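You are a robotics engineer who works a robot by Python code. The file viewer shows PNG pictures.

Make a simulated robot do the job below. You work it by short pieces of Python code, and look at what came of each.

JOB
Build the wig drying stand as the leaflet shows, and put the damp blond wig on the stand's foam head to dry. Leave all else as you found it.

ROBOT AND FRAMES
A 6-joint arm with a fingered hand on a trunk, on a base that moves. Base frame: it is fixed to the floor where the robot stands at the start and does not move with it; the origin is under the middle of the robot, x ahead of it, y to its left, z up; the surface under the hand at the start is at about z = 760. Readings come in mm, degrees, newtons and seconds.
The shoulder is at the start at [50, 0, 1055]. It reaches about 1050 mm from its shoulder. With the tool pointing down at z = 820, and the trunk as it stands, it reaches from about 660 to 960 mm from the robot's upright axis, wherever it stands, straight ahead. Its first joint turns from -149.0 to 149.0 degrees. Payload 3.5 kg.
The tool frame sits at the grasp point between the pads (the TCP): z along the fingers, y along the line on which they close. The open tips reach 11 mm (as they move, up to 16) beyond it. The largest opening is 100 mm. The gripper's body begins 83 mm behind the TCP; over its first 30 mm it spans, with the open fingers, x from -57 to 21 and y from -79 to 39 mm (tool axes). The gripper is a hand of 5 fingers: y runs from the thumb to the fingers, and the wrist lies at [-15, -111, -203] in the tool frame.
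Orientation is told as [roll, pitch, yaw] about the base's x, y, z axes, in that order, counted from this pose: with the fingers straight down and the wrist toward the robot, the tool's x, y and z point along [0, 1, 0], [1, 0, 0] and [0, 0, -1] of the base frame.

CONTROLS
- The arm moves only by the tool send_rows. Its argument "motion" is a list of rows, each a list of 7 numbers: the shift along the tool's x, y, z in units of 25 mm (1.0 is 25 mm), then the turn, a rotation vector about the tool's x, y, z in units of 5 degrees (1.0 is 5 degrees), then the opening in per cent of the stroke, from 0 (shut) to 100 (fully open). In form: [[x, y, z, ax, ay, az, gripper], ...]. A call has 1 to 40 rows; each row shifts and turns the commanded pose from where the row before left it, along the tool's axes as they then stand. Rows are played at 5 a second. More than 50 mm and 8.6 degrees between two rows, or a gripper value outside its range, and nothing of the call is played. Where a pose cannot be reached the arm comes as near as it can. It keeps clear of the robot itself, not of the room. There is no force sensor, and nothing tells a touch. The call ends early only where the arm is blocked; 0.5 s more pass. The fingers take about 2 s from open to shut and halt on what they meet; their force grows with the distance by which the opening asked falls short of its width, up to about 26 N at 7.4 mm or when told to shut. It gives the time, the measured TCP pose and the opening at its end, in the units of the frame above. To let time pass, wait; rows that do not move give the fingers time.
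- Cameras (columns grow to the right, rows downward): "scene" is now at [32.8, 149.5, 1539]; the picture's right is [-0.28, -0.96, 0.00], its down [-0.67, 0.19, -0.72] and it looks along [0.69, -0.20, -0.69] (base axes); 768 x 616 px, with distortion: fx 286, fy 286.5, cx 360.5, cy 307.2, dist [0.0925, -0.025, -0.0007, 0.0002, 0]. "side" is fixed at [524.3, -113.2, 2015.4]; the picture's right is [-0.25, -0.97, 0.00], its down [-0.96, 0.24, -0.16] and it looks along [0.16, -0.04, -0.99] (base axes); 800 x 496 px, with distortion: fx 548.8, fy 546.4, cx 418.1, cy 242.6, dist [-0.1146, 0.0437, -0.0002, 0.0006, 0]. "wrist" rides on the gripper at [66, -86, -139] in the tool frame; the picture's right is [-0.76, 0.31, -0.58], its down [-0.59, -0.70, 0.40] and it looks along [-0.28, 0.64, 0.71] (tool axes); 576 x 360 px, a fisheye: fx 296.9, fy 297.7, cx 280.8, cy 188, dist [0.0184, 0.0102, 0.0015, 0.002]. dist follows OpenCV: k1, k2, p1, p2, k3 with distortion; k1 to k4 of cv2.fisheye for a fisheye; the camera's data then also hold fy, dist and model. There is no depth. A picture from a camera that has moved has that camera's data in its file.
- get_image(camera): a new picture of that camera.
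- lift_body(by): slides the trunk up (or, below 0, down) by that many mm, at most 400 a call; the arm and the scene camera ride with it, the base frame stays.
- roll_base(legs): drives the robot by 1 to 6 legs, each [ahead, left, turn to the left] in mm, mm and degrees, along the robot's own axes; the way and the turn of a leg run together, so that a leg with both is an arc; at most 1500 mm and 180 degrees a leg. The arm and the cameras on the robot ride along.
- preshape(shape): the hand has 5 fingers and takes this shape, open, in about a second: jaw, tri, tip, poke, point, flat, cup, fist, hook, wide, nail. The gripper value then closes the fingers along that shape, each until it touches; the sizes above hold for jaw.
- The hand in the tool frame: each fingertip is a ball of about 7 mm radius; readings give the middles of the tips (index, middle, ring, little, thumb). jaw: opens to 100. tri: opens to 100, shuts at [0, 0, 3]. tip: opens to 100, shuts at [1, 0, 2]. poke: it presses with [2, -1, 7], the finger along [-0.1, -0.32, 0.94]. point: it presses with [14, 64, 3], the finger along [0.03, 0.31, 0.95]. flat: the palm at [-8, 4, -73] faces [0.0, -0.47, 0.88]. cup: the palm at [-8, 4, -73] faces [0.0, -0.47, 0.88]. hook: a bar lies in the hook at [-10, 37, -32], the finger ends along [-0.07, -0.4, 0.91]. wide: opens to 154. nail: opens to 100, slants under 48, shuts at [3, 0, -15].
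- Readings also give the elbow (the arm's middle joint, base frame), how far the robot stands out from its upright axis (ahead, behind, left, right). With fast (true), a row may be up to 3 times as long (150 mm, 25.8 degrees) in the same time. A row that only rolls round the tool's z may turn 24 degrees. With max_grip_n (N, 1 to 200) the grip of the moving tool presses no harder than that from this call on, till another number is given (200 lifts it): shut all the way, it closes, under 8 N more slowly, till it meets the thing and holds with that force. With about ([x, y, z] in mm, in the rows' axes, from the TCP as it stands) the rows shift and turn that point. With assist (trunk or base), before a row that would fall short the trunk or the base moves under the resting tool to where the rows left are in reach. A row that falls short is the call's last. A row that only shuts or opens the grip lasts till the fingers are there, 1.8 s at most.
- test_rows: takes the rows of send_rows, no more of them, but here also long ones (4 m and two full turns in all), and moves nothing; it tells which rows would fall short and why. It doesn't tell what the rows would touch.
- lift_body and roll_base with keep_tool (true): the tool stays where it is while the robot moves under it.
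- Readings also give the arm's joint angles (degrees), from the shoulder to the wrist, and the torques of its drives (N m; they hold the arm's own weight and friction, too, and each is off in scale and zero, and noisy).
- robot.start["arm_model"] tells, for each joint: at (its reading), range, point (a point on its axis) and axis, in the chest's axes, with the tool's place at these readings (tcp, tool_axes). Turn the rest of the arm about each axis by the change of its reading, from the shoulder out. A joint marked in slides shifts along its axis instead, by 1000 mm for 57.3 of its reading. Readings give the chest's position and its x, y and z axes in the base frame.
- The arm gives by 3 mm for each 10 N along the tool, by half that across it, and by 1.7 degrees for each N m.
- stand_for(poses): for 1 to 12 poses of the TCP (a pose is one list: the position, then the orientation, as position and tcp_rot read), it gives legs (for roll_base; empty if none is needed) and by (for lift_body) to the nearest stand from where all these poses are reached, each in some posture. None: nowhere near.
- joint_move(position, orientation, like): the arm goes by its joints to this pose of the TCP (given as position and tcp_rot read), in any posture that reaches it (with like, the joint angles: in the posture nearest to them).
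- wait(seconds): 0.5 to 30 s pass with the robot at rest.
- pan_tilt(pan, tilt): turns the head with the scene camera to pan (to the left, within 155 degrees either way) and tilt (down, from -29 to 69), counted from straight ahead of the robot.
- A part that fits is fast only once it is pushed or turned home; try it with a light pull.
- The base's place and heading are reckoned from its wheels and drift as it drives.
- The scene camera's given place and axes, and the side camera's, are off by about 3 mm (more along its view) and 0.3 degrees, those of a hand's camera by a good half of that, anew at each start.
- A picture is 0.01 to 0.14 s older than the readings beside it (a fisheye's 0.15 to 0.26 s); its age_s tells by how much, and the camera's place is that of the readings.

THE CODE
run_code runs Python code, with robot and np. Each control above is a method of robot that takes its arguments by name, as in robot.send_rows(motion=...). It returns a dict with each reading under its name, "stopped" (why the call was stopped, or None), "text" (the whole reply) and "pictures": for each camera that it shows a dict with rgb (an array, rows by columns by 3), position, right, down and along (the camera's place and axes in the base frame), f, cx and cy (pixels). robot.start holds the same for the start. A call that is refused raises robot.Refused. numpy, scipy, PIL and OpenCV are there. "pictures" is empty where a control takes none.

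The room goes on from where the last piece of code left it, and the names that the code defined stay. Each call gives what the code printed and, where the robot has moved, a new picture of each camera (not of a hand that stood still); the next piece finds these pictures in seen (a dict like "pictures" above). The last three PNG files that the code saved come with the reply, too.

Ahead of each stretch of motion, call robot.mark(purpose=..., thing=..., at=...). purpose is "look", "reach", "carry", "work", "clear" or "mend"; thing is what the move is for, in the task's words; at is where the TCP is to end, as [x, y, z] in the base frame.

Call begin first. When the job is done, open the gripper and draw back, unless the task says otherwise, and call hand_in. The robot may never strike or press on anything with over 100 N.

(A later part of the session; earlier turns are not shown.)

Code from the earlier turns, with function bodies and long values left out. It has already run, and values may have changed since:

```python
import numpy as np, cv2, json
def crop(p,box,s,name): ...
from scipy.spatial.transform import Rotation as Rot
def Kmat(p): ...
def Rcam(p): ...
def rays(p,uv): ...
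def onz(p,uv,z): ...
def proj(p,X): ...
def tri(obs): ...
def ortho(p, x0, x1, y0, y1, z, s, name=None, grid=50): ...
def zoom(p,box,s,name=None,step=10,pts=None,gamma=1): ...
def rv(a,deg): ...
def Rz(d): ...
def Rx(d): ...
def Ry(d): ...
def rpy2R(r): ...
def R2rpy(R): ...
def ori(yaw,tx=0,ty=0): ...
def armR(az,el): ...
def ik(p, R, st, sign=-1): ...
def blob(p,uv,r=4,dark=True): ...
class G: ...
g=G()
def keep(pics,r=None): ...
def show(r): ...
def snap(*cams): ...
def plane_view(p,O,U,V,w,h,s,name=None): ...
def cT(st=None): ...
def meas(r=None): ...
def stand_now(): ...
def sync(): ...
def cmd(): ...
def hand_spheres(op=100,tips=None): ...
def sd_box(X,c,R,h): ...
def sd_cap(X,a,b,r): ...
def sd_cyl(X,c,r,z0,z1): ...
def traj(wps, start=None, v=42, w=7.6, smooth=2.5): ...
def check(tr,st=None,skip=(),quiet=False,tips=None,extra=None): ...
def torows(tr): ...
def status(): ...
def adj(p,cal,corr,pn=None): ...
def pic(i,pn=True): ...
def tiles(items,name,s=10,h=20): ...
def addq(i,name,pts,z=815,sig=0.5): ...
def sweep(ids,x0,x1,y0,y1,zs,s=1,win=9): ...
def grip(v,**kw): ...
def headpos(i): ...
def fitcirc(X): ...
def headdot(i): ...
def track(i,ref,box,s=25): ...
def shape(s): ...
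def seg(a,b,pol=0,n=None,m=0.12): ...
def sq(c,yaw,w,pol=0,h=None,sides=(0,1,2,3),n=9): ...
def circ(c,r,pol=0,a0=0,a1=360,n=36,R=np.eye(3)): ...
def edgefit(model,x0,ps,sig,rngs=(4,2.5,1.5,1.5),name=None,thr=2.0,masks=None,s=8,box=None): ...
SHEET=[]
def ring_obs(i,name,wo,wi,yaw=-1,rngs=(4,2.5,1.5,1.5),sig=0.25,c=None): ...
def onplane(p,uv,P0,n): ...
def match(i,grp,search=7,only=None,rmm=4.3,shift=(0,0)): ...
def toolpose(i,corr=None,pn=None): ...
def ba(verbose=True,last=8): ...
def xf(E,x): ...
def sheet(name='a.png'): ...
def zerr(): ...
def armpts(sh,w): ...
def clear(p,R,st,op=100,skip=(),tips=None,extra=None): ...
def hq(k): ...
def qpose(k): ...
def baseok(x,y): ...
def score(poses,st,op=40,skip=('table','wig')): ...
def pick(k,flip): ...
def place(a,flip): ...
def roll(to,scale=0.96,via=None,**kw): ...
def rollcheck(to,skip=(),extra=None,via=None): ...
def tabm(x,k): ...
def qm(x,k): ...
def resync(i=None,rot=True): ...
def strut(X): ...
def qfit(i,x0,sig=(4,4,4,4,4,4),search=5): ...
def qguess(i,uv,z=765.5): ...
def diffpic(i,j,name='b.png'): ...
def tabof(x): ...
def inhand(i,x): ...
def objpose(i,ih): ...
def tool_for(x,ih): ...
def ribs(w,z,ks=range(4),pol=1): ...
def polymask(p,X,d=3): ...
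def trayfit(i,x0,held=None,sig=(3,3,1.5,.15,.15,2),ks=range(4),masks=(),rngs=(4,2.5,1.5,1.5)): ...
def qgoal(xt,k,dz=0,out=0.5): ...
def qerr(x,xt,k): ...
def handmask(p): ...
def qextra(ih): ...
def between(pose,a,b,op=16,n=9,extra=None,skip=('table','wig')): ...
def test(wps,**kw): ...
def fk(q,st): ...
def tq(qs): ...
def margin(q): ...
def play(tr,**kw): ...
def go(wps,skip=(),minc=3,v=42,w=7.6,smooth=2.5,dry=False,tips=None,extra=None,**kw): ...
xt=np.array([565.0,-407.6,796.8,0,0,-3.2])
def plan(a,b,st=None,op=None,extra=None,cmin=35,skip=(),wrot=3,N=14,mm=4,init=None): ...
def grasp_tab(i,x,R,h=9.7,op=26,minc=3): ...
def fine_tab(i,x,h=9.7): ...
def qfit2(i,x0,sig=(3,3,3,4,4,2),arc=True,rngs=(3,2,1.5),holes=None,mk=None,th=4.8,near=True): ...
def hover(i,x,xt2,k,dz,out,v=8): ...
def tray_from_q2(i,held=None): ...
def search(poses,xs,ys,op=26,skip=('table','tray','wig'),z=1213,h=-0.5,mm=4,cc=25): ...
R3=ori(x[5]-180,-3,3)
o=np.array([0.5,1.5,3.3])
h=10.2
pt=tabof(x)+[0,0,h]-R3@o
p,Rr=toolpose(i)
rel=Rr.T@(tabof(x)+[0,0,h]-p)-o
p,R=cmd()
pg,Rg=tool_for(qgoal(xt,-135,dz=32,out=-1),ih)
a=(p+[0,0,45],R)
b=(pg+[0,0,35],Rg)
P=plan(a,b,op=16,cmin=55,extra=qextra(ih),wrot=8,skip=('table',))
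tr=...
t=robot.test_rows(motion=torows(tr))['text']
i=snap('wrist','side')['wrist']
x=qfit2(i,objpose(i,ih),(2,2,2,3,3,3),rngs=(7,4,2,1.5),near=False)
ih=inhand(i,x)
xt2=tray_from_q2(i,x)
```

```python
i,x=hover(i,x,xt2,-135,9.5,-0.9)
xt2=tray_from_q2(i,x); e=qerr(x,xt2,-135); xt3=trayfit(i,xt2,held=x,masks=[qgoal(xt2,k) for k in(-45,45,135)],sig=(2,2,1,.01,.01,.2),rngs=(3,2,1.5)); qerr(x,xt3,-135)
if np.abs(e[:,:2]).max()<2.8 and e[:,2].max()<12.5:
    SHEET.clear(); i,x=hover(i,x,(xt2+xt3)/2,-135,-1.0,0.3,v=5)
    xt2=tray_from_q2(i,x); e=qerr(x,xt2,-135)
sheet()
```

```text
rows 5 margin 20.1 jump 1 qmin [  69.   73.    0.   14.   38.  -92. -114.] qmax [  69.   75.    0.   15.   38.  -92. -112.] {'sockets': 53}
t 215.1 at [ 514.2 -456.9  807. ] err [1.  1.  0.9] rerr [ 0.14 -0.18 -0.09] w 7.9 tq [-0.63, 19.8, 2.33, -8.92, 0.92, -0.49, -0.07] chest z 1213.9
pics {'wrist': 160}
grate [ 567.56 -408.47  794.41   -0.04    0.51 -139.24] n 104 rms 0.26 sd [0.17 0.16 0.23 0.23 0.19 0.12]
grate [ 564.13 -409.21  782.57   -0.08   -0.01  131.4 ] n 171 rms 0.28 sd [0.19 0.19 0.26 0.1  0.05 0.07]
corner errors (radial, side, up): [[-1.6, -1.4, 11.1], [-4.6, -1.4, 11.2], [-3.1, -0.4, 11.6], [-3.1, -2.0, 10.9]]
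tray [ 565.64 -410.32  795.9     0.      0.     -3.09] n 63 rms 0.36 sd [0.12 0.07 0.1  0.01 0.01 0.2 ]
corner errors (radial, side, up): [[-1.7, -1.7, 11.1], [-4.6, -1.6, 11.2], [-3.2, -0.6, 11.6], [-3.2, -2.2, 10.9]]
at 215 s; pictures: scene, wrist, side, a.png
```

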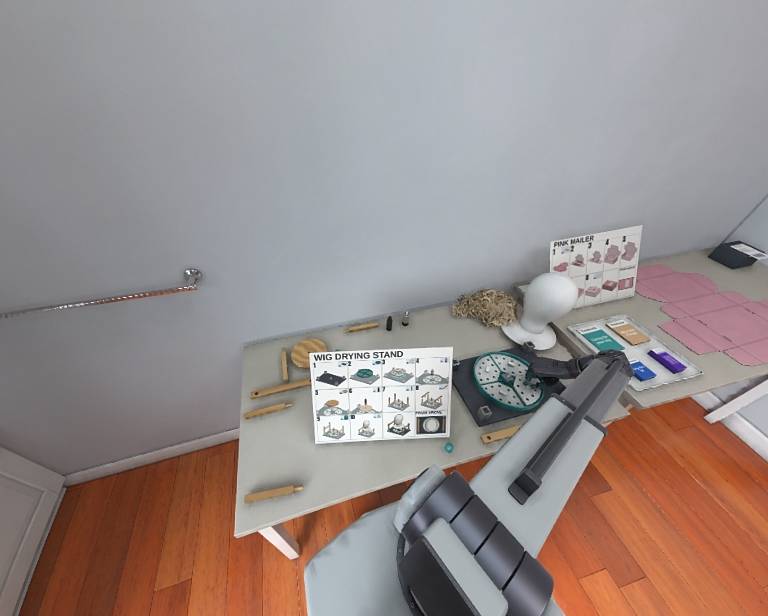

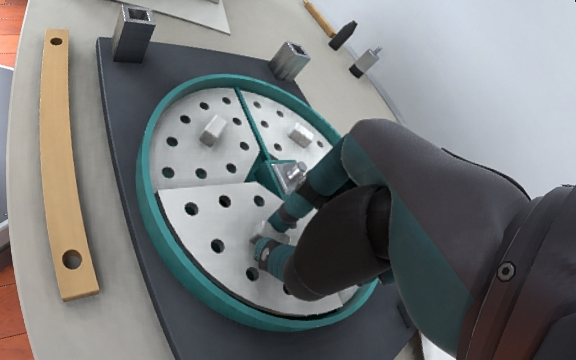

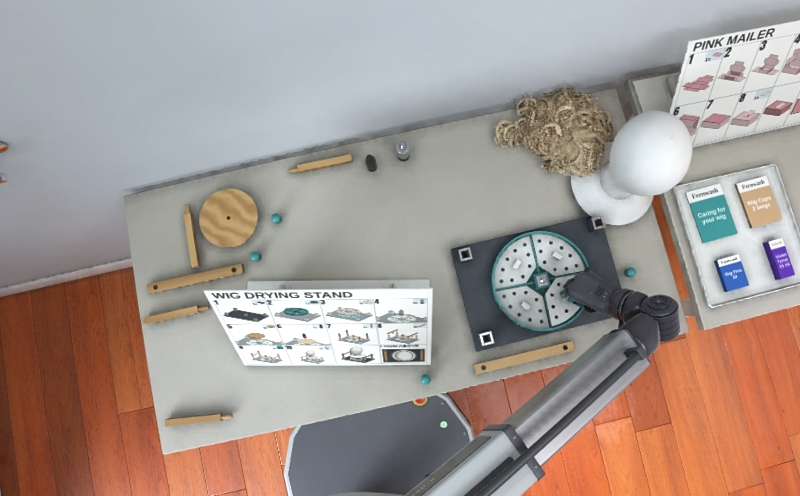

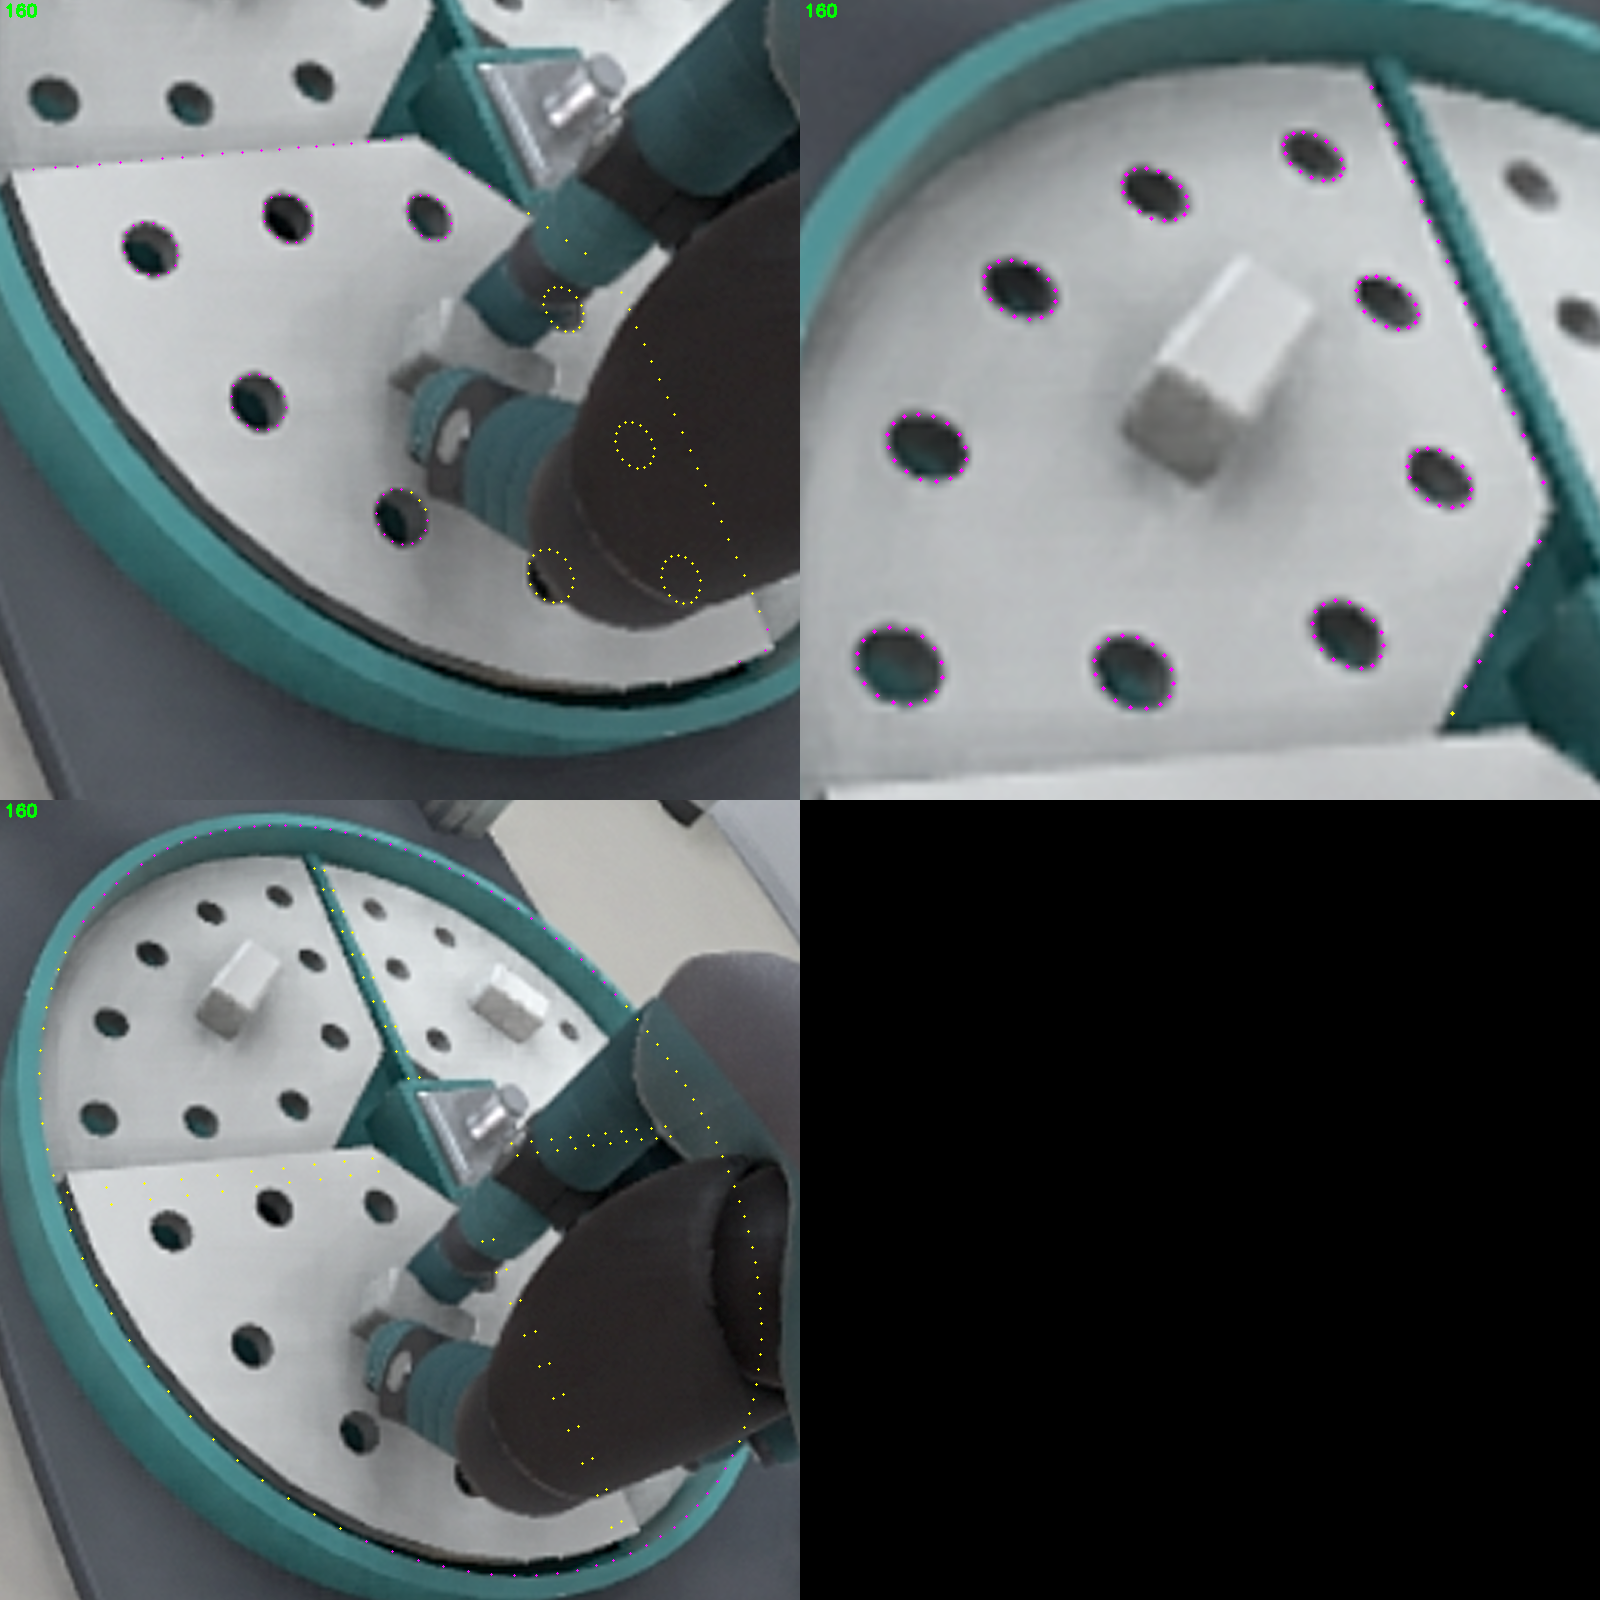

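```python
resync(i); ih=inhand(i,x); pg,Rg=tool_for(qgoal((xt2+xt3)/2,-135,dz=-1,out=0.4),ih); p,R=cmd()
go([(pg+[0,0,10],Rg,0,3),(pg,Rg,0,5)],skip=('table','tray'),smooth=1)
i=snap('wrist')['wrist']; x=qfit2(i,objpose(i,ih),(2,2,2,3,3,3),rngs=(4,2,1.5),near=False); xt2=tray_from_q2(i,x); e=qerr(x,xt2,-135); sheet()
```

```text
rows 5 margin 21.8 jump 1 qmin [  69.   72.    0.   15.   37.  -92. -115.] qmax [  69.   73.    0.   15.   38.  -92. -114.] {'sockets': 47}
t 216.3 at [ 512.7 -459.4  796.6] err [-0.3  0.5  1.8] rerr [ 0.17 -0.27 -0.16] w 7.9 tq [-0.94, 15.72, 2.35, -6.44, 0.51, 0.1, -0.19] chest z 1214.1
pics {'wrist': 161}
grate [ 564.31 -411.02  782.28    0.09    0.29 -138.24] n 106 rms 0.21 sd [0.16 0.11 0.2  0.18 0.17 0.1 ]
grate [ 563.24 -409.7   781.1    -0.06    0.01  131.4 ] n 172 rms 0.29 sd [0.18 0.18 0.22 0.08 0.05 0.07]
corner errors (radial, side, up): [[0.3, -0.1, 0.9], [-0.1, -0.1, 0.7], [0.1, 0.0, 1.1], [0.1, -0.2, 0.6]]
at 216 s; pictures: scene, wrist, side, a.png
```

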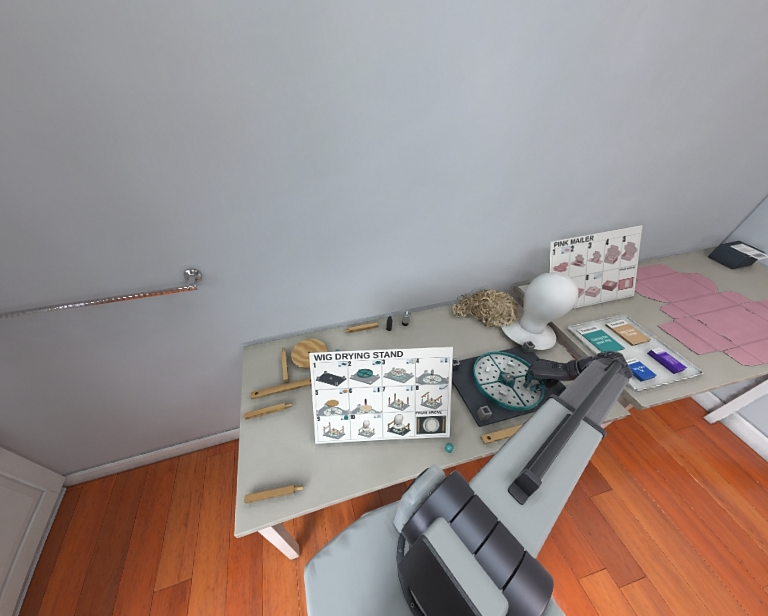

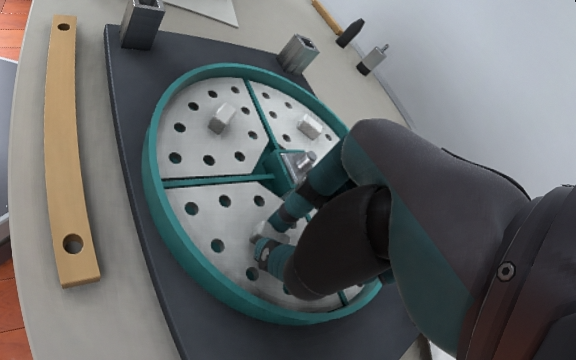

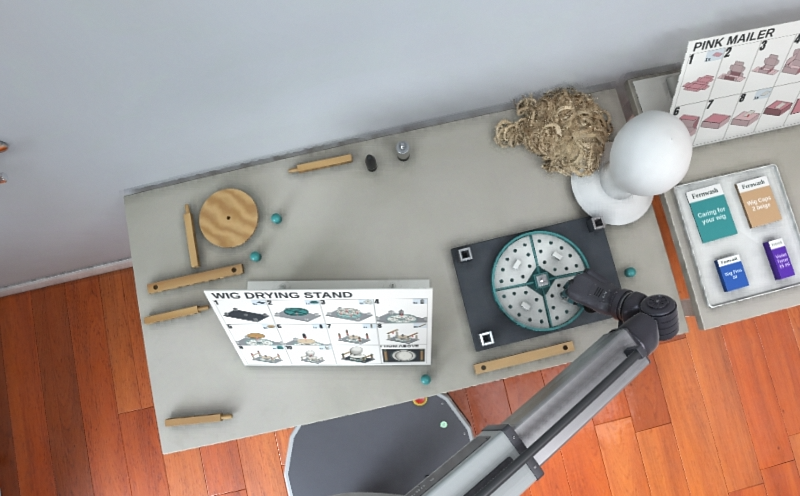

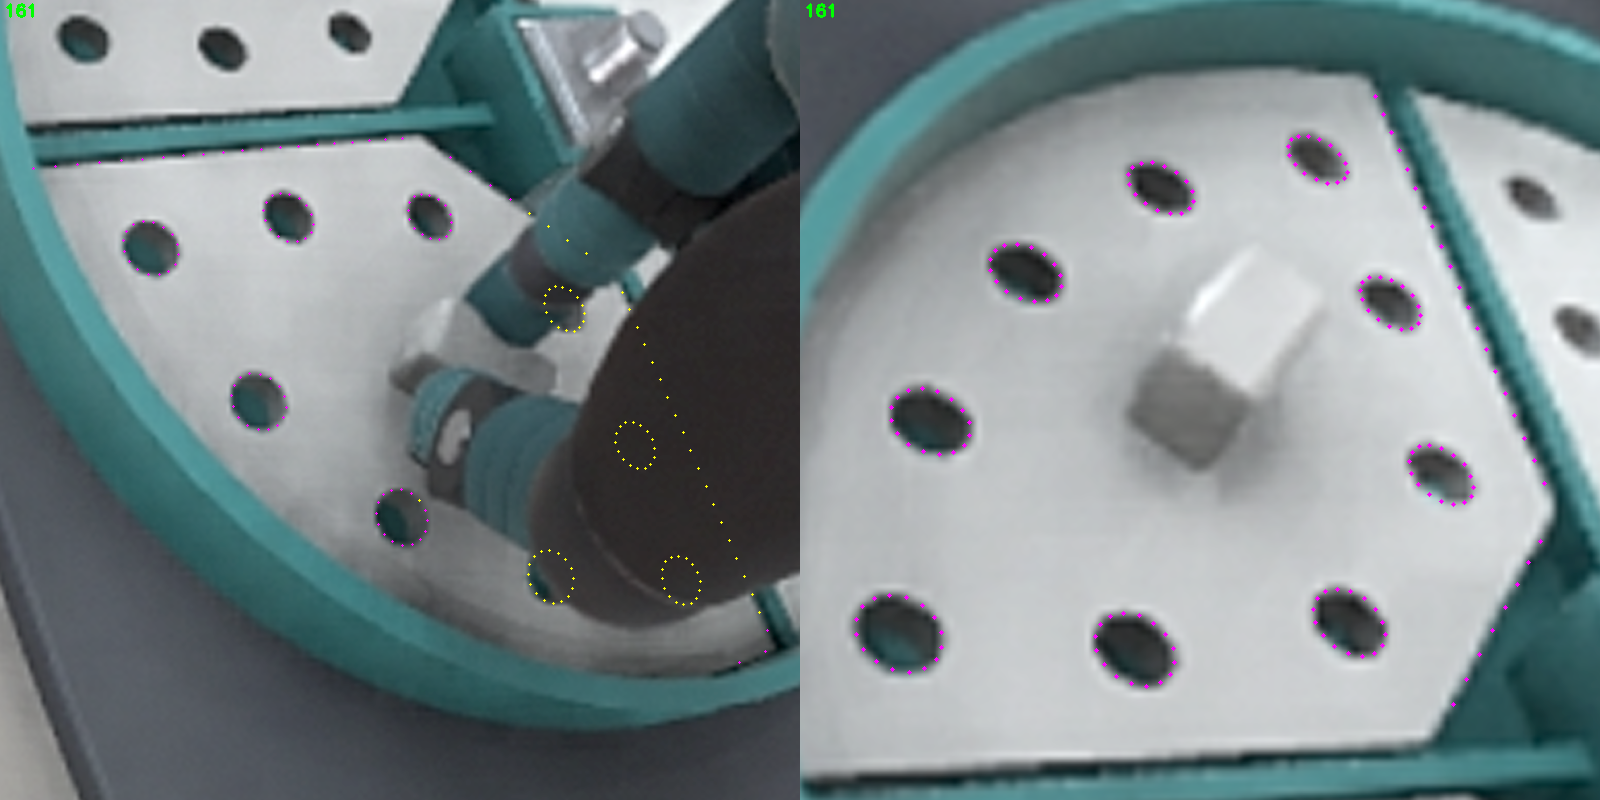

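```python
tiles([(j,np.array([930,-160,805.])) for j in (148,151,161,134,131,129)],'a.png',s=6,h=42)
tiles([(j,np.array([565,-408,805.])) for j in (148,151,161,139,138,160)],'b.png',s=8,h=32)
```

```text
at 216 s; pictures: a.png, b.png
```

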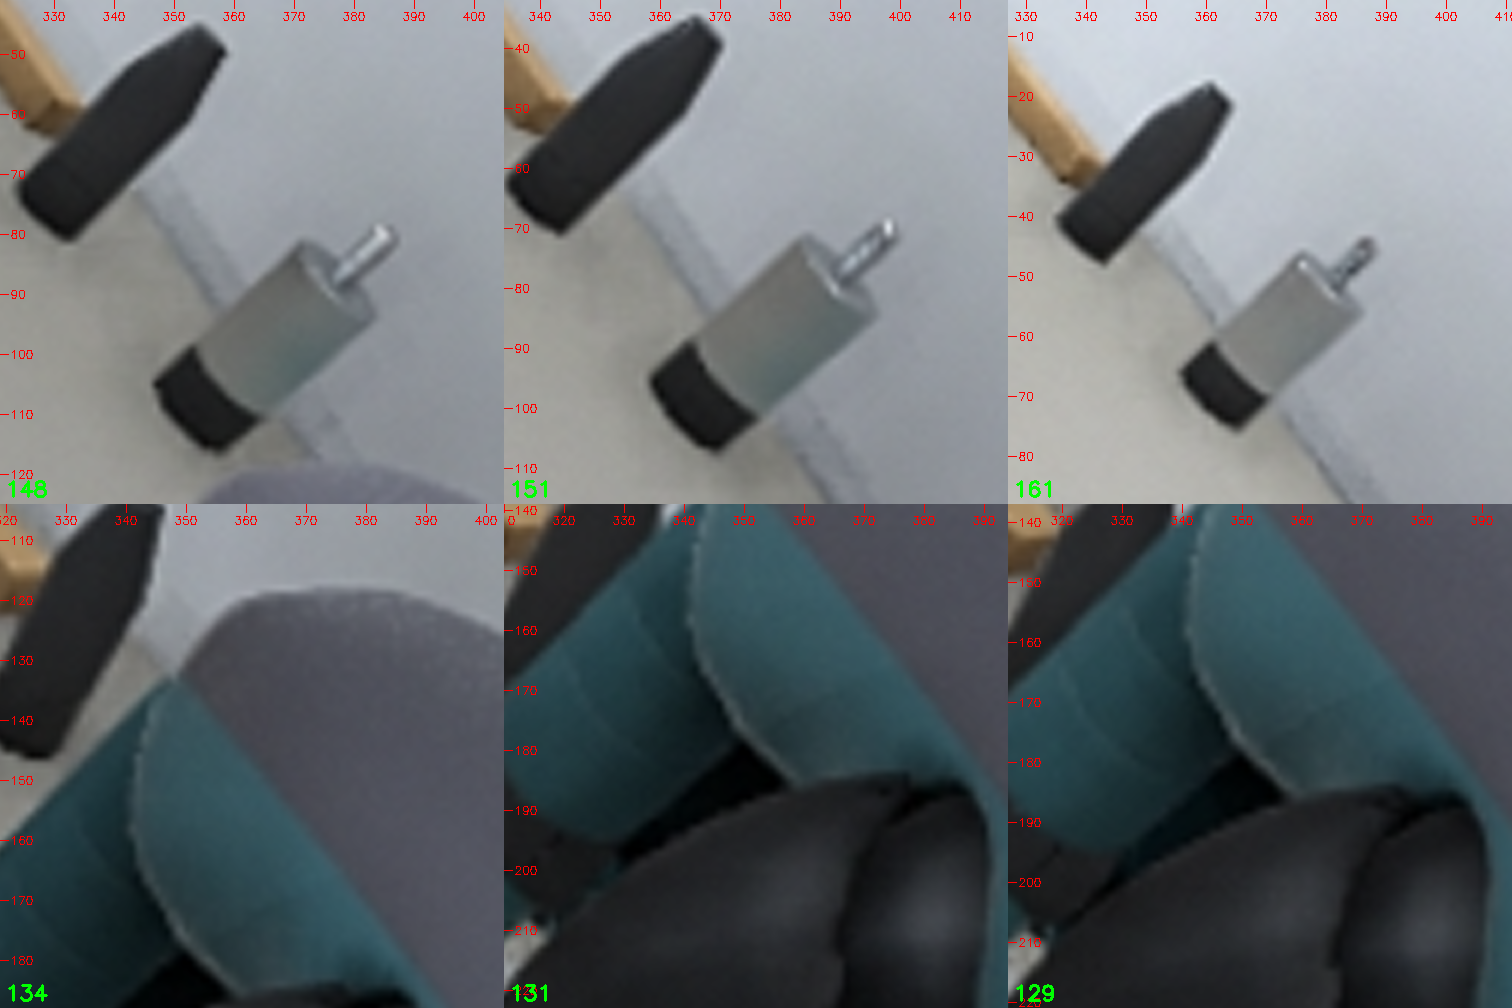

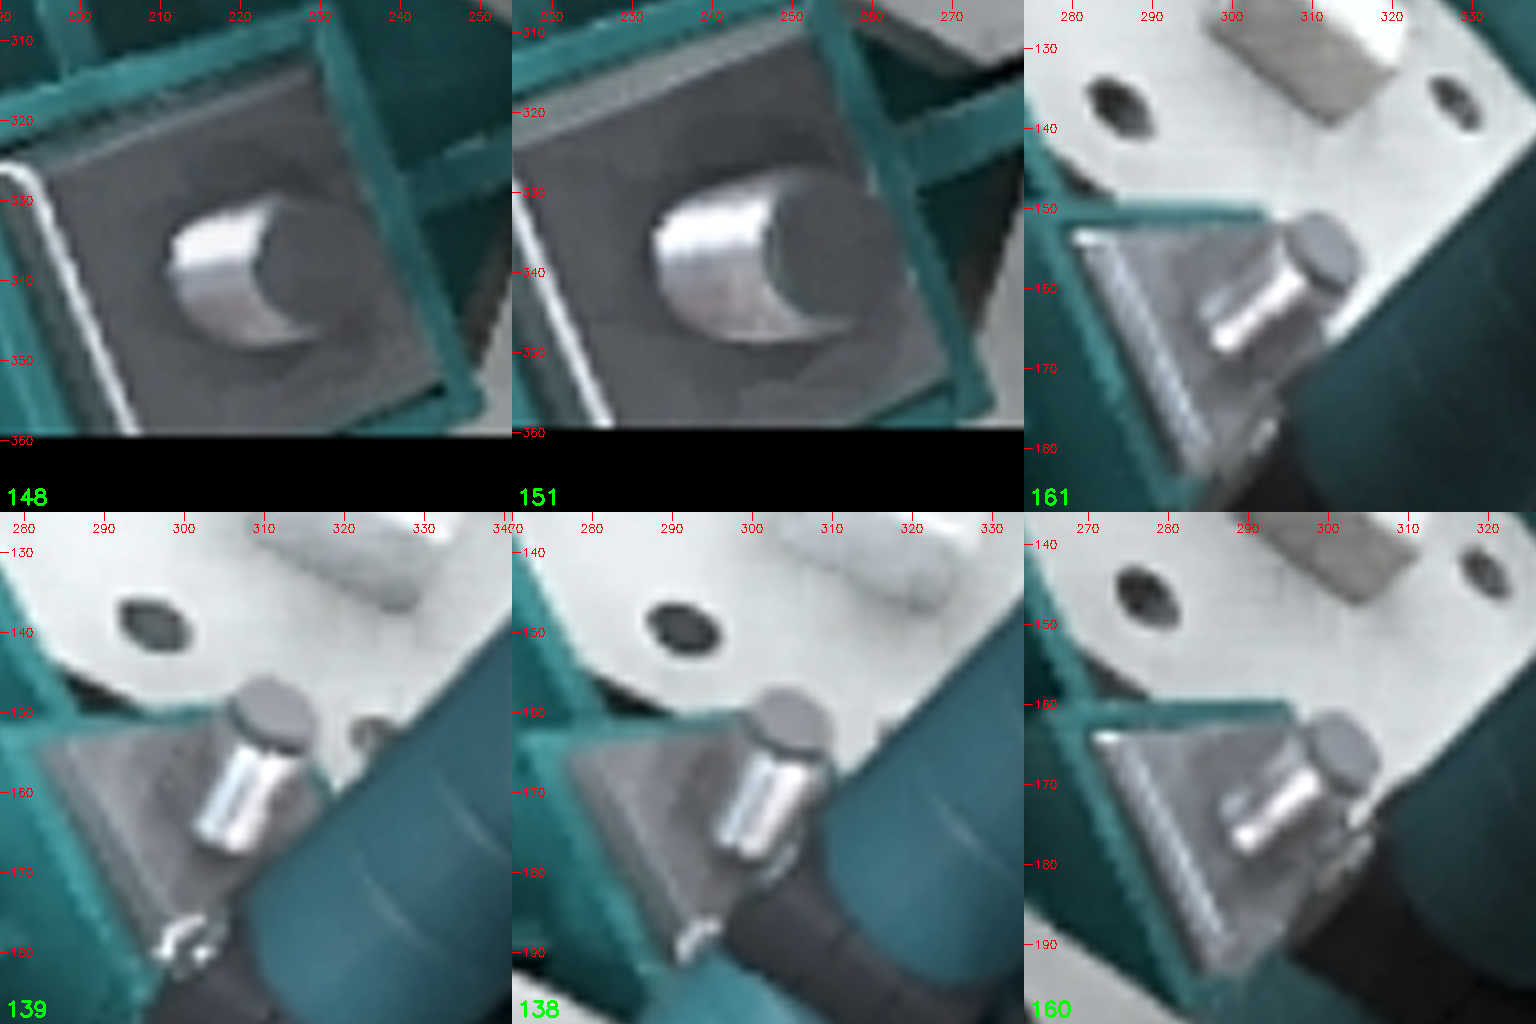

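```python
def rev(cp,x,segs,arcs,n=8,na=12):
    # body of revolution at pose x (xyz + rx,ry[,rz]); edges seen from camera position cp
    x=np.r_[x,0,0,0][:6]; R=Rot.from_euler('xyz',x[3:6],degrees=True).as_matrix(); v=R.T@(np.array(cp)-x[:3]); d=np.hypot(*v[:2]); a=np.degrees(np.arctan2(v[1],v[0])); E=[]
    for z0,r0,z1,r1,*o in segs:
        k=(r1-r0)/(z1-z0); b=np.degrees(np.arccos(np.clip((r0+k*(v[2]-z0))/d,-1,1))); pol=o[0] if o else 0
        u1=Rz(a+b)[:,0]; u2=Rz(a-b)[:,0]
        E+=[seg(u1*r0+[0,0,z0],u1*r1+[0,0,z1],pol,n),seg(u2*r1+[0,0,z1],u2*r0+[0,0,z0],pol,n)]
    for z,r,side,*o in arcs:
        pol=o[0] if o else 0; h=o[1] if len(o)>1 else 68
        E.append(circ((0,0,z),r,pol,a-h,a+h,na) if side=='near' else circ((0,0,z),r,pol,a+180-h,a+180+h,na) if side=='far' else circ((0,0,z),r,pol,0,360,2*na))
    return xf(np.vstack(E),x)
js=(148,151,161,136); ps=[pic(j) for j in js]
def colm(x,k): 
    r,h1,h2,rp,h3=x[3:8]; o=np.r_[x[8+2*k:10+2*k],0]
    return rev(ps[k]['position'],x[:3]+o,[(0,r,h1,r),(h1,r,h2,r),(h2+3,rp,h3,rp)],[(0,r,'near'),(h1,r,'near'),(h2,r,'far'),(h3,rp,'far')],n=6,na=8)
xc=edgefit(colm,[933,-179,760.5,14,16,62,4,88]+[0]*8,ps,[10,10,1.5,2,3,8,1,8]+[1.5]*8,rngs=(6,4,2,1.5,1.5)); print(xc,g.fit)
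js=(148,151,161,134); ps=[pic(j) for j in js]
def spm(x,k): 
    r,h1,r2,h2=x[3:7]; o=np.r_[x[7+2*k:9+2*k],0]
    return rev(ps[k]['position'],x[:3]+o,[(0,r,h1,r,-1),(h1,r,h2,r2,-1)],[(0,r,'near',-1),(h2,r2,'far',-1)],n=8,na=8)
xs=edgefit(spm,[924,-102,760.5,11,58,6,84]+[0]*8,ps,[10,10,1.5,2,6,2,8]+[1.5]*8,rngs=(6,4,2,1.5,1.5)); print(xs,g.fit)
sheet()
```

```text
[ 938.78 -180.14  757.2    14.67   17.23   59.81    0.16   78.84    3.58    1.45    3.48    2.73   -2.92   -2.85   -2.73   -1.49] {'sd': array([5.64, 2.44, 2.09, 0.17, 0.28, 0.68, 0.19, 0.96, 2.64, 1.58, 2.62, 1.68, 2.98, 2.31, 2.63, 1.79]), 'n': 258, 'rms': 0.49391412859382805}
[ 927.96 -100.61  758.64   11.71   52.23    5.74   73.97    2.84    0.46    2.92    1.96   -6.08   -6.94   -1.69   -0.13] {'sd': array([3.04, 1.95, 1.38, 0.12, 0.87, 0.21, 0.57, 2.25, 1.12, 2.48, 1.31, 3.  , 1.82, 2.18, 1.15]), 'n': 185, 'rms': 0.20445623904364119}
at 216 s; pictures: a.png
```

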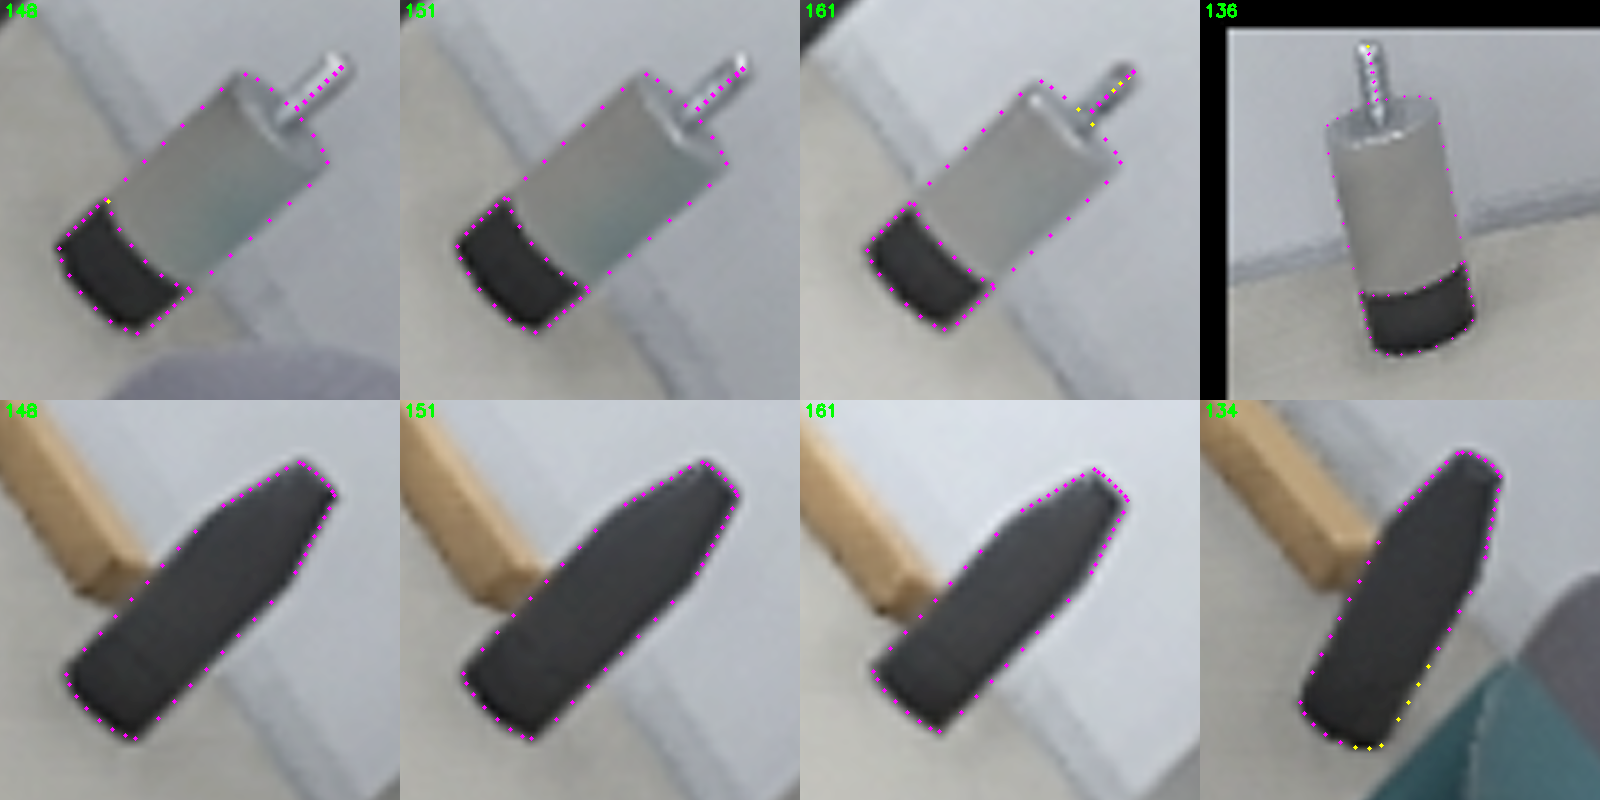

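```python
st=stand_now(); g_shape=g.shape; g.shape='tri'
cc=np.array([935,-180,760.5]); PEG=np.array([565.3,-407.8,800.])
for tx,ty in ((0,0),(8,0),(0,-15),(0,15)):
    print('tilt',tx,ty)
    print(' pick ',[(y,*[int(v) for v in score([(cc+[0,0,50],ori(y,tx,ty)),(cc+[0,0,110],ori(y,tx,ty))],st,45,('table','column','wig'))]) for y in range(-30,151,20)])
    print(' place',[(y,*[int(v) for v in score([(PEG+[0,0,50],ori(y,tx,ty)),(PEG+[0,0,90],ori(y,tx,ty))],st,30,('table','column','wig','tray'))]) for y in range(-90,91,20)])
g.shape=g_shape
```

```text
tilt 0 0
 pick  [(-30, 29, 9), (-10, 27, 9), (10, 21, 10), (30, 11, 15), (50, -1, 0), (70, -13, 0), (90, -25, 0), (110, -34, 0), (130, -40, 0), (150, -42, 0)]
 place [(-90, 25, 92), (-70, 20, 118), (-50, 20, 121), (-30, 26, 133), (-10, 33, 137), (10, 16, 137), (30, 15, 134), (50, 18, 131), (70, 10, 131), (90, 3, 119)]
tilt 8 0
 pick  [(-30, 21, 22), (-10, 19, 21), (10, 14, 19), (30, 6, 11), (50, -2, 0), (70, -11, 0), (90, -19, 0), (110, -26, 0), (130, -30, 0), (150, -32, 0)]
 place [(-90, 31, 105), (-70, 28, 126), (-50, 29, 129), (-30, 33, 130), (-10, 35, 135), (10, 13, 136), (30, 13, 130), (50, 20, 129), (70, 15, 128), (90, 9, 130)]
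tilt 0 -15
 pick  [(-30, 26, 10), (-10, 30, 7), (10, 30, 5), (30, 24, 6), (50, 15, 10), (70, 3, 18), (90, -10, 0), (110, -22, 0), (130, -32, 0), (150, -40, 0)]
 place [(-90, 36, 55), (-70, 27, 79), (-50, 20, 96), (-30, 18, 105), (-10, 22, 130), (10, 31, 134), (30, 36, 131), (50, 30, 132), (70, 18, 129), (90, 8, 130)]
tilt 0 15
 pick  [(-30, 31, -1), (-10, 22, 1), (10, 10, 8), (30, -4, 0), (50, -18, 0), (70, -31, 0), (90, -41, 0), (110, -47, 0), (130, -48, 0), (150, -46, 0)]
 place [(-90, 15, 117), (-70, 16, 126), (-50, 23, 121), (-30, 35, 121), (-10, 23, 127), (10, 2, 121), (30, -1, 0), (50, -1, 0), (70, 2, 98), (90, 0, 0)]
at 216 s; pictures: none, as the robot has not moved
```

```python
def best_over(fn,opts,st,op,skip):
    b=(-99,0,None)
    for o in opts:
        m,c=score(fn(o),st,op,skip)
        if m>=4 and min(c,60)+min(m,15)*.5>min(b[1],60)+min(b[0],15)*.5: b=(m,c,o)
    return b
def smap(fn,opts,xs,ys,op,skip,z=1213,h=0):
    for X in xs:
        row=''
        for Y in ys:
            m,c,o=best_over(fn,opts,[X,Y,h,z],op,skip) if baseok(X,Y)>0 else (-99,0,None)
            row+=' %2d/%2d@%4d'%(m,min(c,99),o) if m>=1 else '     .     '
        print('%5d'%X,row)
    print('     ',''.join(' %10d'%Y for Y in ys))
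g.shape='tri'
print('column pick'); smap(lambda y:[(cc+[0,0,50],ori(y)),(cc+[0,0,110],ori(y))],range(-30,91,20),range(200,39,-40),range(100,-301,-50),45,('table','column','wig'))
print('column place'); smap(lambda y:[(PEG+[0,0,50],ori(y)),(PEG+[0,0,90],ori(y))],range(-110,71,20),range(200,39,-40),range(100,-301,-50),30,('table','tray','wig'))
g.shape='wide'; dc=np.array([889,251,770.])
print('disc pick'); smap(lambda y:[(dc,ori(y)),(dc+[0,0,60],ori(y))],range(-130,131,20),range(220,19,-40),list(range(700,99,-100))+[-300,-400,-500],154,('table',))
g.shape='tip'
```

```text
column pick
  200  22/19@  30 26/19@  30 34/21@  10 33/23@  10 33/24@  10 33/24@  10 32/24@  10 33/24@  10 33/25@ -10
  160  19/17@  30 26/19@  30 33/19@  30 35/19@  30 34/19@  10 34/20@  10 34/23@  10 34/24@  10 34/25@ -10
  120   8/14@  30 15/16@  30 21/18@  30 26/19@  30 30/19@  30 33/19@  30 35/20@  10 35/24@  10 35/24@  10
   80  14/ 5@ -30 12/ 8@  10  9/15@  30 13/16@  30 17/16@  30 20/19@  30 22/19@  30 28/24@  10 26/24@  10
   40      .       7/ 3@ -30 10/ 5@ -10  9/ 8@  10  5/13@  30  7/19@  30  9/19@  30 15/24@  10 13/24@  10
              100         50          0        -50       -100       -150       -200       -250       -300
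column place
  200  15/99@ -30 16/99@  10 18/99@  30 17/99@  50 14/99@  70     .          .          .          .     
  160  27/62@-110 16/70@-110 17/99@  30 21/99@  50 17/99@  70  9/99@  70     .          .          .     
  120  36/66@-110 26/74@-110 16/83@-110 17/99@  30 19/99@  50 18/99@  70  7/99@  70     .          .     
   80  37/71@-110 36/80@-110 26/87@-110 18/92@-110 15/99@  30 16/99@  50 17/99@  70  8/99@  70     .     
   40  37/75@-110 37/83@-110 36/90@-110 30/92@-110 23/92@-110 18/92@-110 15/99@  50 19/99@  70 11/99@  70
              100         50          0        -50       -100       -150       -200       -250       -300
disc pick
  220      .          .          .          .          .          .      24/ 0@ 110 15/-2@  10     .          .     
  180      .          .          .          .          .      28/18@ -90 23/-1@ -90  8/-2@  30     .          .     
  140  12/69@ -70     .          .          .          .      22/21@ -90 31/-1@ -50     .          .          .     
  100   6/56@ -50 14/69@ -70     .          .      27/44@ -70 10/22@ -90 14/ 0@ -70     .          .          .     
   60      .       8/56@ -50 10/69@ -70 14/68@ -70 14/44@ -70 10/20@ -70 17/-2@  50     .          .          .     
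   20      .          .       5/56@ -50 11/46@ -50 12/26@ -50  8/ 6@ -50 12/-2@  30     .          .          .     
              700        600        500        400        300        200        100       -300       -400       -500
at 216 s; pictures: none, as the robot has not moved
```

```python
g.shape='tri'; sc=np.array([925,-101,760.5])
for s in ((134,109),(150,0),(150,-60),(130,-100),(110,-150),(90,-200)):
    st=[*s,0,1213]; print(s)
    for nm,c,ys in (('col',cc,(-10,10,30,50)),('spk',sc,(-30,-10,10,30))):
        for y in ys:
            cl=clear(c+[0,0,50],ori(y),st,42,('table','column' if nm=='col' else 'spike','wig')+(('column',) if nm=='spk' else ())); print('   ',nm,y,round(margin(ik(c+[0,0,50],ori(y),st)[0])),{k:round(v) for k,v in cl.items() if v<70},end=';')
        print()
    print('    place',[(y,int(margin(ik(PEG+[0,0,50],ori(y),st)[0])),int(margin(ik(PEG+[0,0,150],ori(y),st)[0]))) for y in range(-10,91,20)])
g.shape='tip'
```

```text
(134, 109)
    col -10 28 {'wall': 26, 'leaflet': 9, 'spike': 49};    col 10 21 {'wall': 25, 'leaflet': 11, 'spike': 49};    col 30 11 {'wall': 19, 'leaflet': 15, 'spike': 44};    col 50 -1 {'wall': 12, 'leaflet': 21, 'spike': 33};
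    spk -30 35 {'wall': 39, 'leaflet': 4};    spk -10 35 {'wall': 37, 'leaflet': 4};    spk 10 34 {'wall': 37, 'leaflet': 6};    spk 30 25 {'wall': 31, 'leaflet': 11};
    place [(-10, 33, 30), (10, 20, 10), (30, 20, 8), (50, 22, 11), (70, 13, 6), (90, 5, -1)]
(150, 0)
    col -10 35 {'wall': 26, 'leaflet': 13, 'spike': 49};    col 10 35 {'wall': 25, 'leaflet': 16, 'spike': 49};    col 30 30 {'wall': 19, 'leaflet': 21, 'spike': 44};    col 50 19 {'wall': 12, 'leaflet': 27, 'spike': 33};
    spk -30 34 {'wall': 39, 'leaflet': 6};    spk -10 34 {'wall': 37, 'leaflet': 7};    spk 10 35 {'wall': 37, 'leaflet': 11};    spk 30 35 {'wall': 31, 'leaflet': 16};
    place [(-10, 7, 0), (10, 18, 11), (30, 22, 8), (50, 25, 12), (70, 16, 8), (90, 8, 0)]
(150, -60)
    col -10 35 {'wall': 26, 'leaflet': 15, 'spike': 49};    col 10 35 {'wall': 25, 'leaflet': 18, 'spike': 49};    col 30 35 {'wall': 19, 'leaflet': 23, 'spike': 44};    col 50 23 {'wall': 12, 'leaflet': 29, 'spike': 33};
    spk -30 34 {'wall': 39, 'leaflet': 7};    spk -10 34 {'wall': 37, 'leaflet': 7};    spk 10 34 {'wall': 37, 'leaflet': 11};    spk 30 35 {'wall': 31, 'leaflet': 17};
    place [(-10, -8, -16), (10, 2, -4), (30, 14, 7), (50, 26, 12), (70, 19, 10), (90, 11, 2)]
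(130, -100)
    col -10 35 {'wall': 26, 'leaflet': 13, 'spike': 49};    col 10 35 {'wall': 25, 'leaflet': 16, 'spike': 49};    col 30 33 {'wall': 19, 'leaflet': 22, 'spike': 44};    col 50 23 {'wall': 12, 'leaflet': 28, 'spike': 33};
    spk -30 35 {'wall': 39, 'leaflet': 5};    spk -10 35 {'wall': 37, 'leaflet': 6};    spk 10 35 {'wall': 37, 'leaflet': 9};    spk 30 35 {'wall': 31, 'leaflet': 15};
    place [(-10, -13, -22), (10, -3, -11), (30, 8, 0), (50, 20, 11), (70, 21, 13), (90, 13, 4)]
(110, -150)
    col -10 35 {'wall': 26, 'leaflet': 11, 'spike': 49};    col 10 35 {'wall': 25, 'leaflet': 15, 'spike': 49};    col 30 30 {'wall': 19, 'leaflet': 25, 'spike': 44};    col 50 20 {'wall': 12, 'leaflet': 38, 'spike': 33};
    spk -30 35 {'wall': 39, 'leaflet': 4};    spk -10 35 {'wall': 37, 'leaflet': 5};    spk 10 35 {'wall': 37, 'leaflet': 8};    spk 30 35 {'wall': 31, 'leaflet': 14};
    place [(-10, -20, -29), (10, -10, -19), (30, 0, -7), (50, 12, 5), (70, 24, 14), (90, 15, 6)]
(90, -200)
    col -10 33 {'wall': 26, 'leaflet': 10, 'spike': 49};    col 10 32 {'wall': 25, 'leaflet': 18, 'spike': 49};    col 30 25 {'wall': 19, 'leaflet': 39, 'spike': 44};    col 50 15 {'wall': 12, 'leaflet': 54, 'spike': 33};
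    spk -30 29 {'wall': 39, 'leaflet': 3, 'struts': 69};    spk -10 34 {'wall': 37, 'leaflet': 3};    spk 10 34 {'wall': 37, 'leaflet': 7};    spk 30 29 {'wall': 31, 'leaflet': 12};
    place [(-10, -24, -33), (10, -16, -25), (30, -5, -13), (50, 6, 0), (70, 18, 11), (90, 18, 9)]
at 216 s; pictures: none, as the robot has not moved
```

```python
g.shape='tri'
xs_=range(160,19,-35); ys_=range(-200,-601,-50)
print('column pick'); smap(lambda y:[(cc+[0,0,50],ori(y)),(cc+[0,0,110],ori(y))],range(-10,71,20),xs_,ys_,42,('table','column','wig','wall','spike'))
print('spike pick'); smap(lambda y:[(sc+[0,0,42],ori(y)),(sc+[0,0,110],ori(y))],range(-10,71,20),xs_,ys_,36,('table','column','wig','wall','spike'))
print('column place'); smap(lambda y:[(PEG+[0,0,50],ori(y)),(PEG+[0,0,90],ori(y))],range(50,151,10),xs_,ys_,30,('table','tray','wig'))
print('spike place'); smap(lambda y:[(PEG+[0,0,110],ori(y)),(PEG+[0,0,150],ori(y))],range(50,151,10),xs_,ys_,30,('table','tray','wig'))
g.shape='tip'
```

```text
column pick
  160  15/63@  70 32/73@  50 34/74@  30 34/66@  10 34/81@  10     .          .          .          .     
  125  14/63@  70 27/72@  50 35/72@  30 35/63@  10 34/78@  10 26/65@ -10     .          .          .     
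   90  15/54@  50 16/71@  50 25/70@  30 27/61@  10 23/75@  10 16/61@ -10 13/99@  10  6/99@  10     .     
   55   4/54@  50  5/71@  50 14/69@  30 16/58@  10 12/72@  10  8/85@  10     .          .          .     
   20   9/15@  10  8/28@  10  7/43@  10  5/56@  10     .          .          .          .          .     
             -200       -250       -300       -350       -400       -450       -500       -550       -600
spike pick
  160  17/29@  70 18/41@  70 20/57@  70 34/61@  50 31/77@  50     .          .          .          .     
  125  16/26@  70 18/38@  70 17/54@  70 14/72@  70 20/73@  50 21/65@  30     .          .          .     
   90   7/22@  70  7/35@  70  5/51@  70 13/54@  50 10/70@  50 10/61@  30  4/74@  30     .          .     
   55   7/10@  50  7/20@  50  5/36@  50 10/29@  30  5/43@  30     .          .          .          .     
   20  10/ 0@  10  4/ 1@  30  5/ 0@  10     .          .          .          .          .          .     
             -200       -250       -300       -350       -400       -450       -500       -550       -600
column place
  160  10/99@ 100  6/99@ 120  4/99@ 140     .          .          .          .          .          .     
  125  14/99@  90 11/99@ 100  8/99@ 120  7/99@ 130  7/99@ 140  6/99@ 140     .          .          .     
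   90  15/99@  70 16/99@  90 13/99@ 100 12/99@ 110 12/99@ 120 12/99@ 130 14/99@ 130 15/99@ 130     .     
   55  18/99@  60 15/99@  70 18/99@  90 18/99@ 100 17/99@ 110 16/99@ 110 15/99@ 110 16/99@ 110 18/99@ 110
   20  17/99@  50 18/99@  60 17/99@  70 17/99@  80 19/99@  90 16/99@  90 20/99@ 100 15/99@  90 16/99@  90
             -200       -250       -300       -350       -400       -450       -500       -550       -600
spike place
  160   4/99@ 100     .          .          .          .          .          .          .          .     
  125   8/99@  90  7/99@ 100  4/99@ 110     .          .          .          .          .          .     
   90  14/99@  80 12/99@  90 10/99@ 100  8/99@ 110  7/99@ 120  6/99@ 120  9/99@ 130 11/99@ 130     .     
   55  14/99@  80 13/99@  80 14/99@  90 13/99@ 100 12/99@ 110 13/99@ 110 13/99@ 120 14/99@ 120 13/99@ 130
   20  13/99@  80 13/99@  90 13/99@  90 14/99@ 100 13/99@ 100 14/99@ 110 13/99@ 110 14/99@ 120 13/99@ 130
             -200       -250       -300       -350       -400       -450       -500       -550       -600
at 216 s; pictures: none, as the robot has not moved
```

```python
st=stand_now(); sB=[105,-290,0,1213]; pm=np.array([750,-330,900.]); Rm=ori(35); g.shape='tri'
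print(between((pm,Rm),st,sB,op=100))
for y in (20,30,40,50): print(y,round(margin(ik(cc+[0,0,50],ori(y),sB)[0])),{k:round(v) for k,v in clear(cc+[0,0,50],ori(y),sB,42,('table','column')).items() if v<80})
g.shape='tip'
p,R=cmd(); robot.mark(purpose='clear',thing='fourth quarter grate',at=[float(v) for v in p+[0,0,50]])
grip(28)
robot.mark(purpose='reach',thing='metal column',at=[float(v) for v in cc+[0,0,50]])
go([(p+[0,0,45],R,28,20),(p+[70,40,90],Rm,45),(pm,Rm,80)],skip=('tray',))
shape('tri'); 
roll((105,-290),scale=1.0,keep_tool=True); o=snap()
```

```text
(np.float64(11.9), 'tray', 97)
20 33 {'wall': 23, 'leaflet': 57, 'spike': 48}
30 30 {'wall': 19, 'leaflet': 68, 'spike': 44}
40 26 {'wall': 15, 'leaflet': 78, 'spike': 38}
50 21 {'wall': 12, 'spike': 33}
t 218.9 at [ 512.9 -458.5  798.5] err [-0.1  1.4  3.7] rerr [-0.17 -0.04 -0.27] w 31.1 tq [-0.47, 13.61, 2.37, -5.59, 0.12, 0.32, -0.24] chest z 1212.7
  tips [[-0.5, 20.6, 4.3], [-9.8, -11.7, -31.8], [-22.8, -16.8, -40.8], [-33.1, -16.1, -49.2], [-0.3, -23.5, 3.3]]
rows 12 margin 11.7 jump 4 qmin [  46.   73.    0.   12.   37.  -93. -115.] qmax [ 69.  81.   0.  15.  38. -78. -88.] {'table': 26, 'sockets': 44}
t 222.5 at [ 748.  -328.6  898.7] err [-2.   1.4 -1.3] rerr [ 0.11 -0.16 -0.03] w 80.2 tq [-0.65, 19.74, 2.36, -5.03, 0.88, -0.06, -0.06] chest z 1214.2
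tri 98.9 [[7.6, 55.0, 0.7], [-8.7, 53.2, 5.4], [-22.8, -16.8, -40.8], [-33.1, -16.1, -49.2], [-0.1, -58.4, 3.1]]
t 223.4 at [ 748.5 -328.3  898.7] err [-1.5  1.7 -1.3] rerr [ 0.11 -0.16 -0.03] w 98.9 tq [-0.59, 19.97, 2.31, -5.09, 0.93, -0.05, -0.08] chest z 1214.2
stand 5 [ 102.8 -289.1   -0.  1213.8] None
t 231.7 at [ 745.  -326.9  899.4] err [0. 0. 0.] rerr [0. 0. 0.] w 99.6 tq [-0.26, 14.9, 2.36, -6.07, 0.8, 0.31, -0.13] chest z 1213.8
pics {'wrist': 162, 'side': 163, 'scene': 164}
at 232 s; pictures: scene, wrist, side
```

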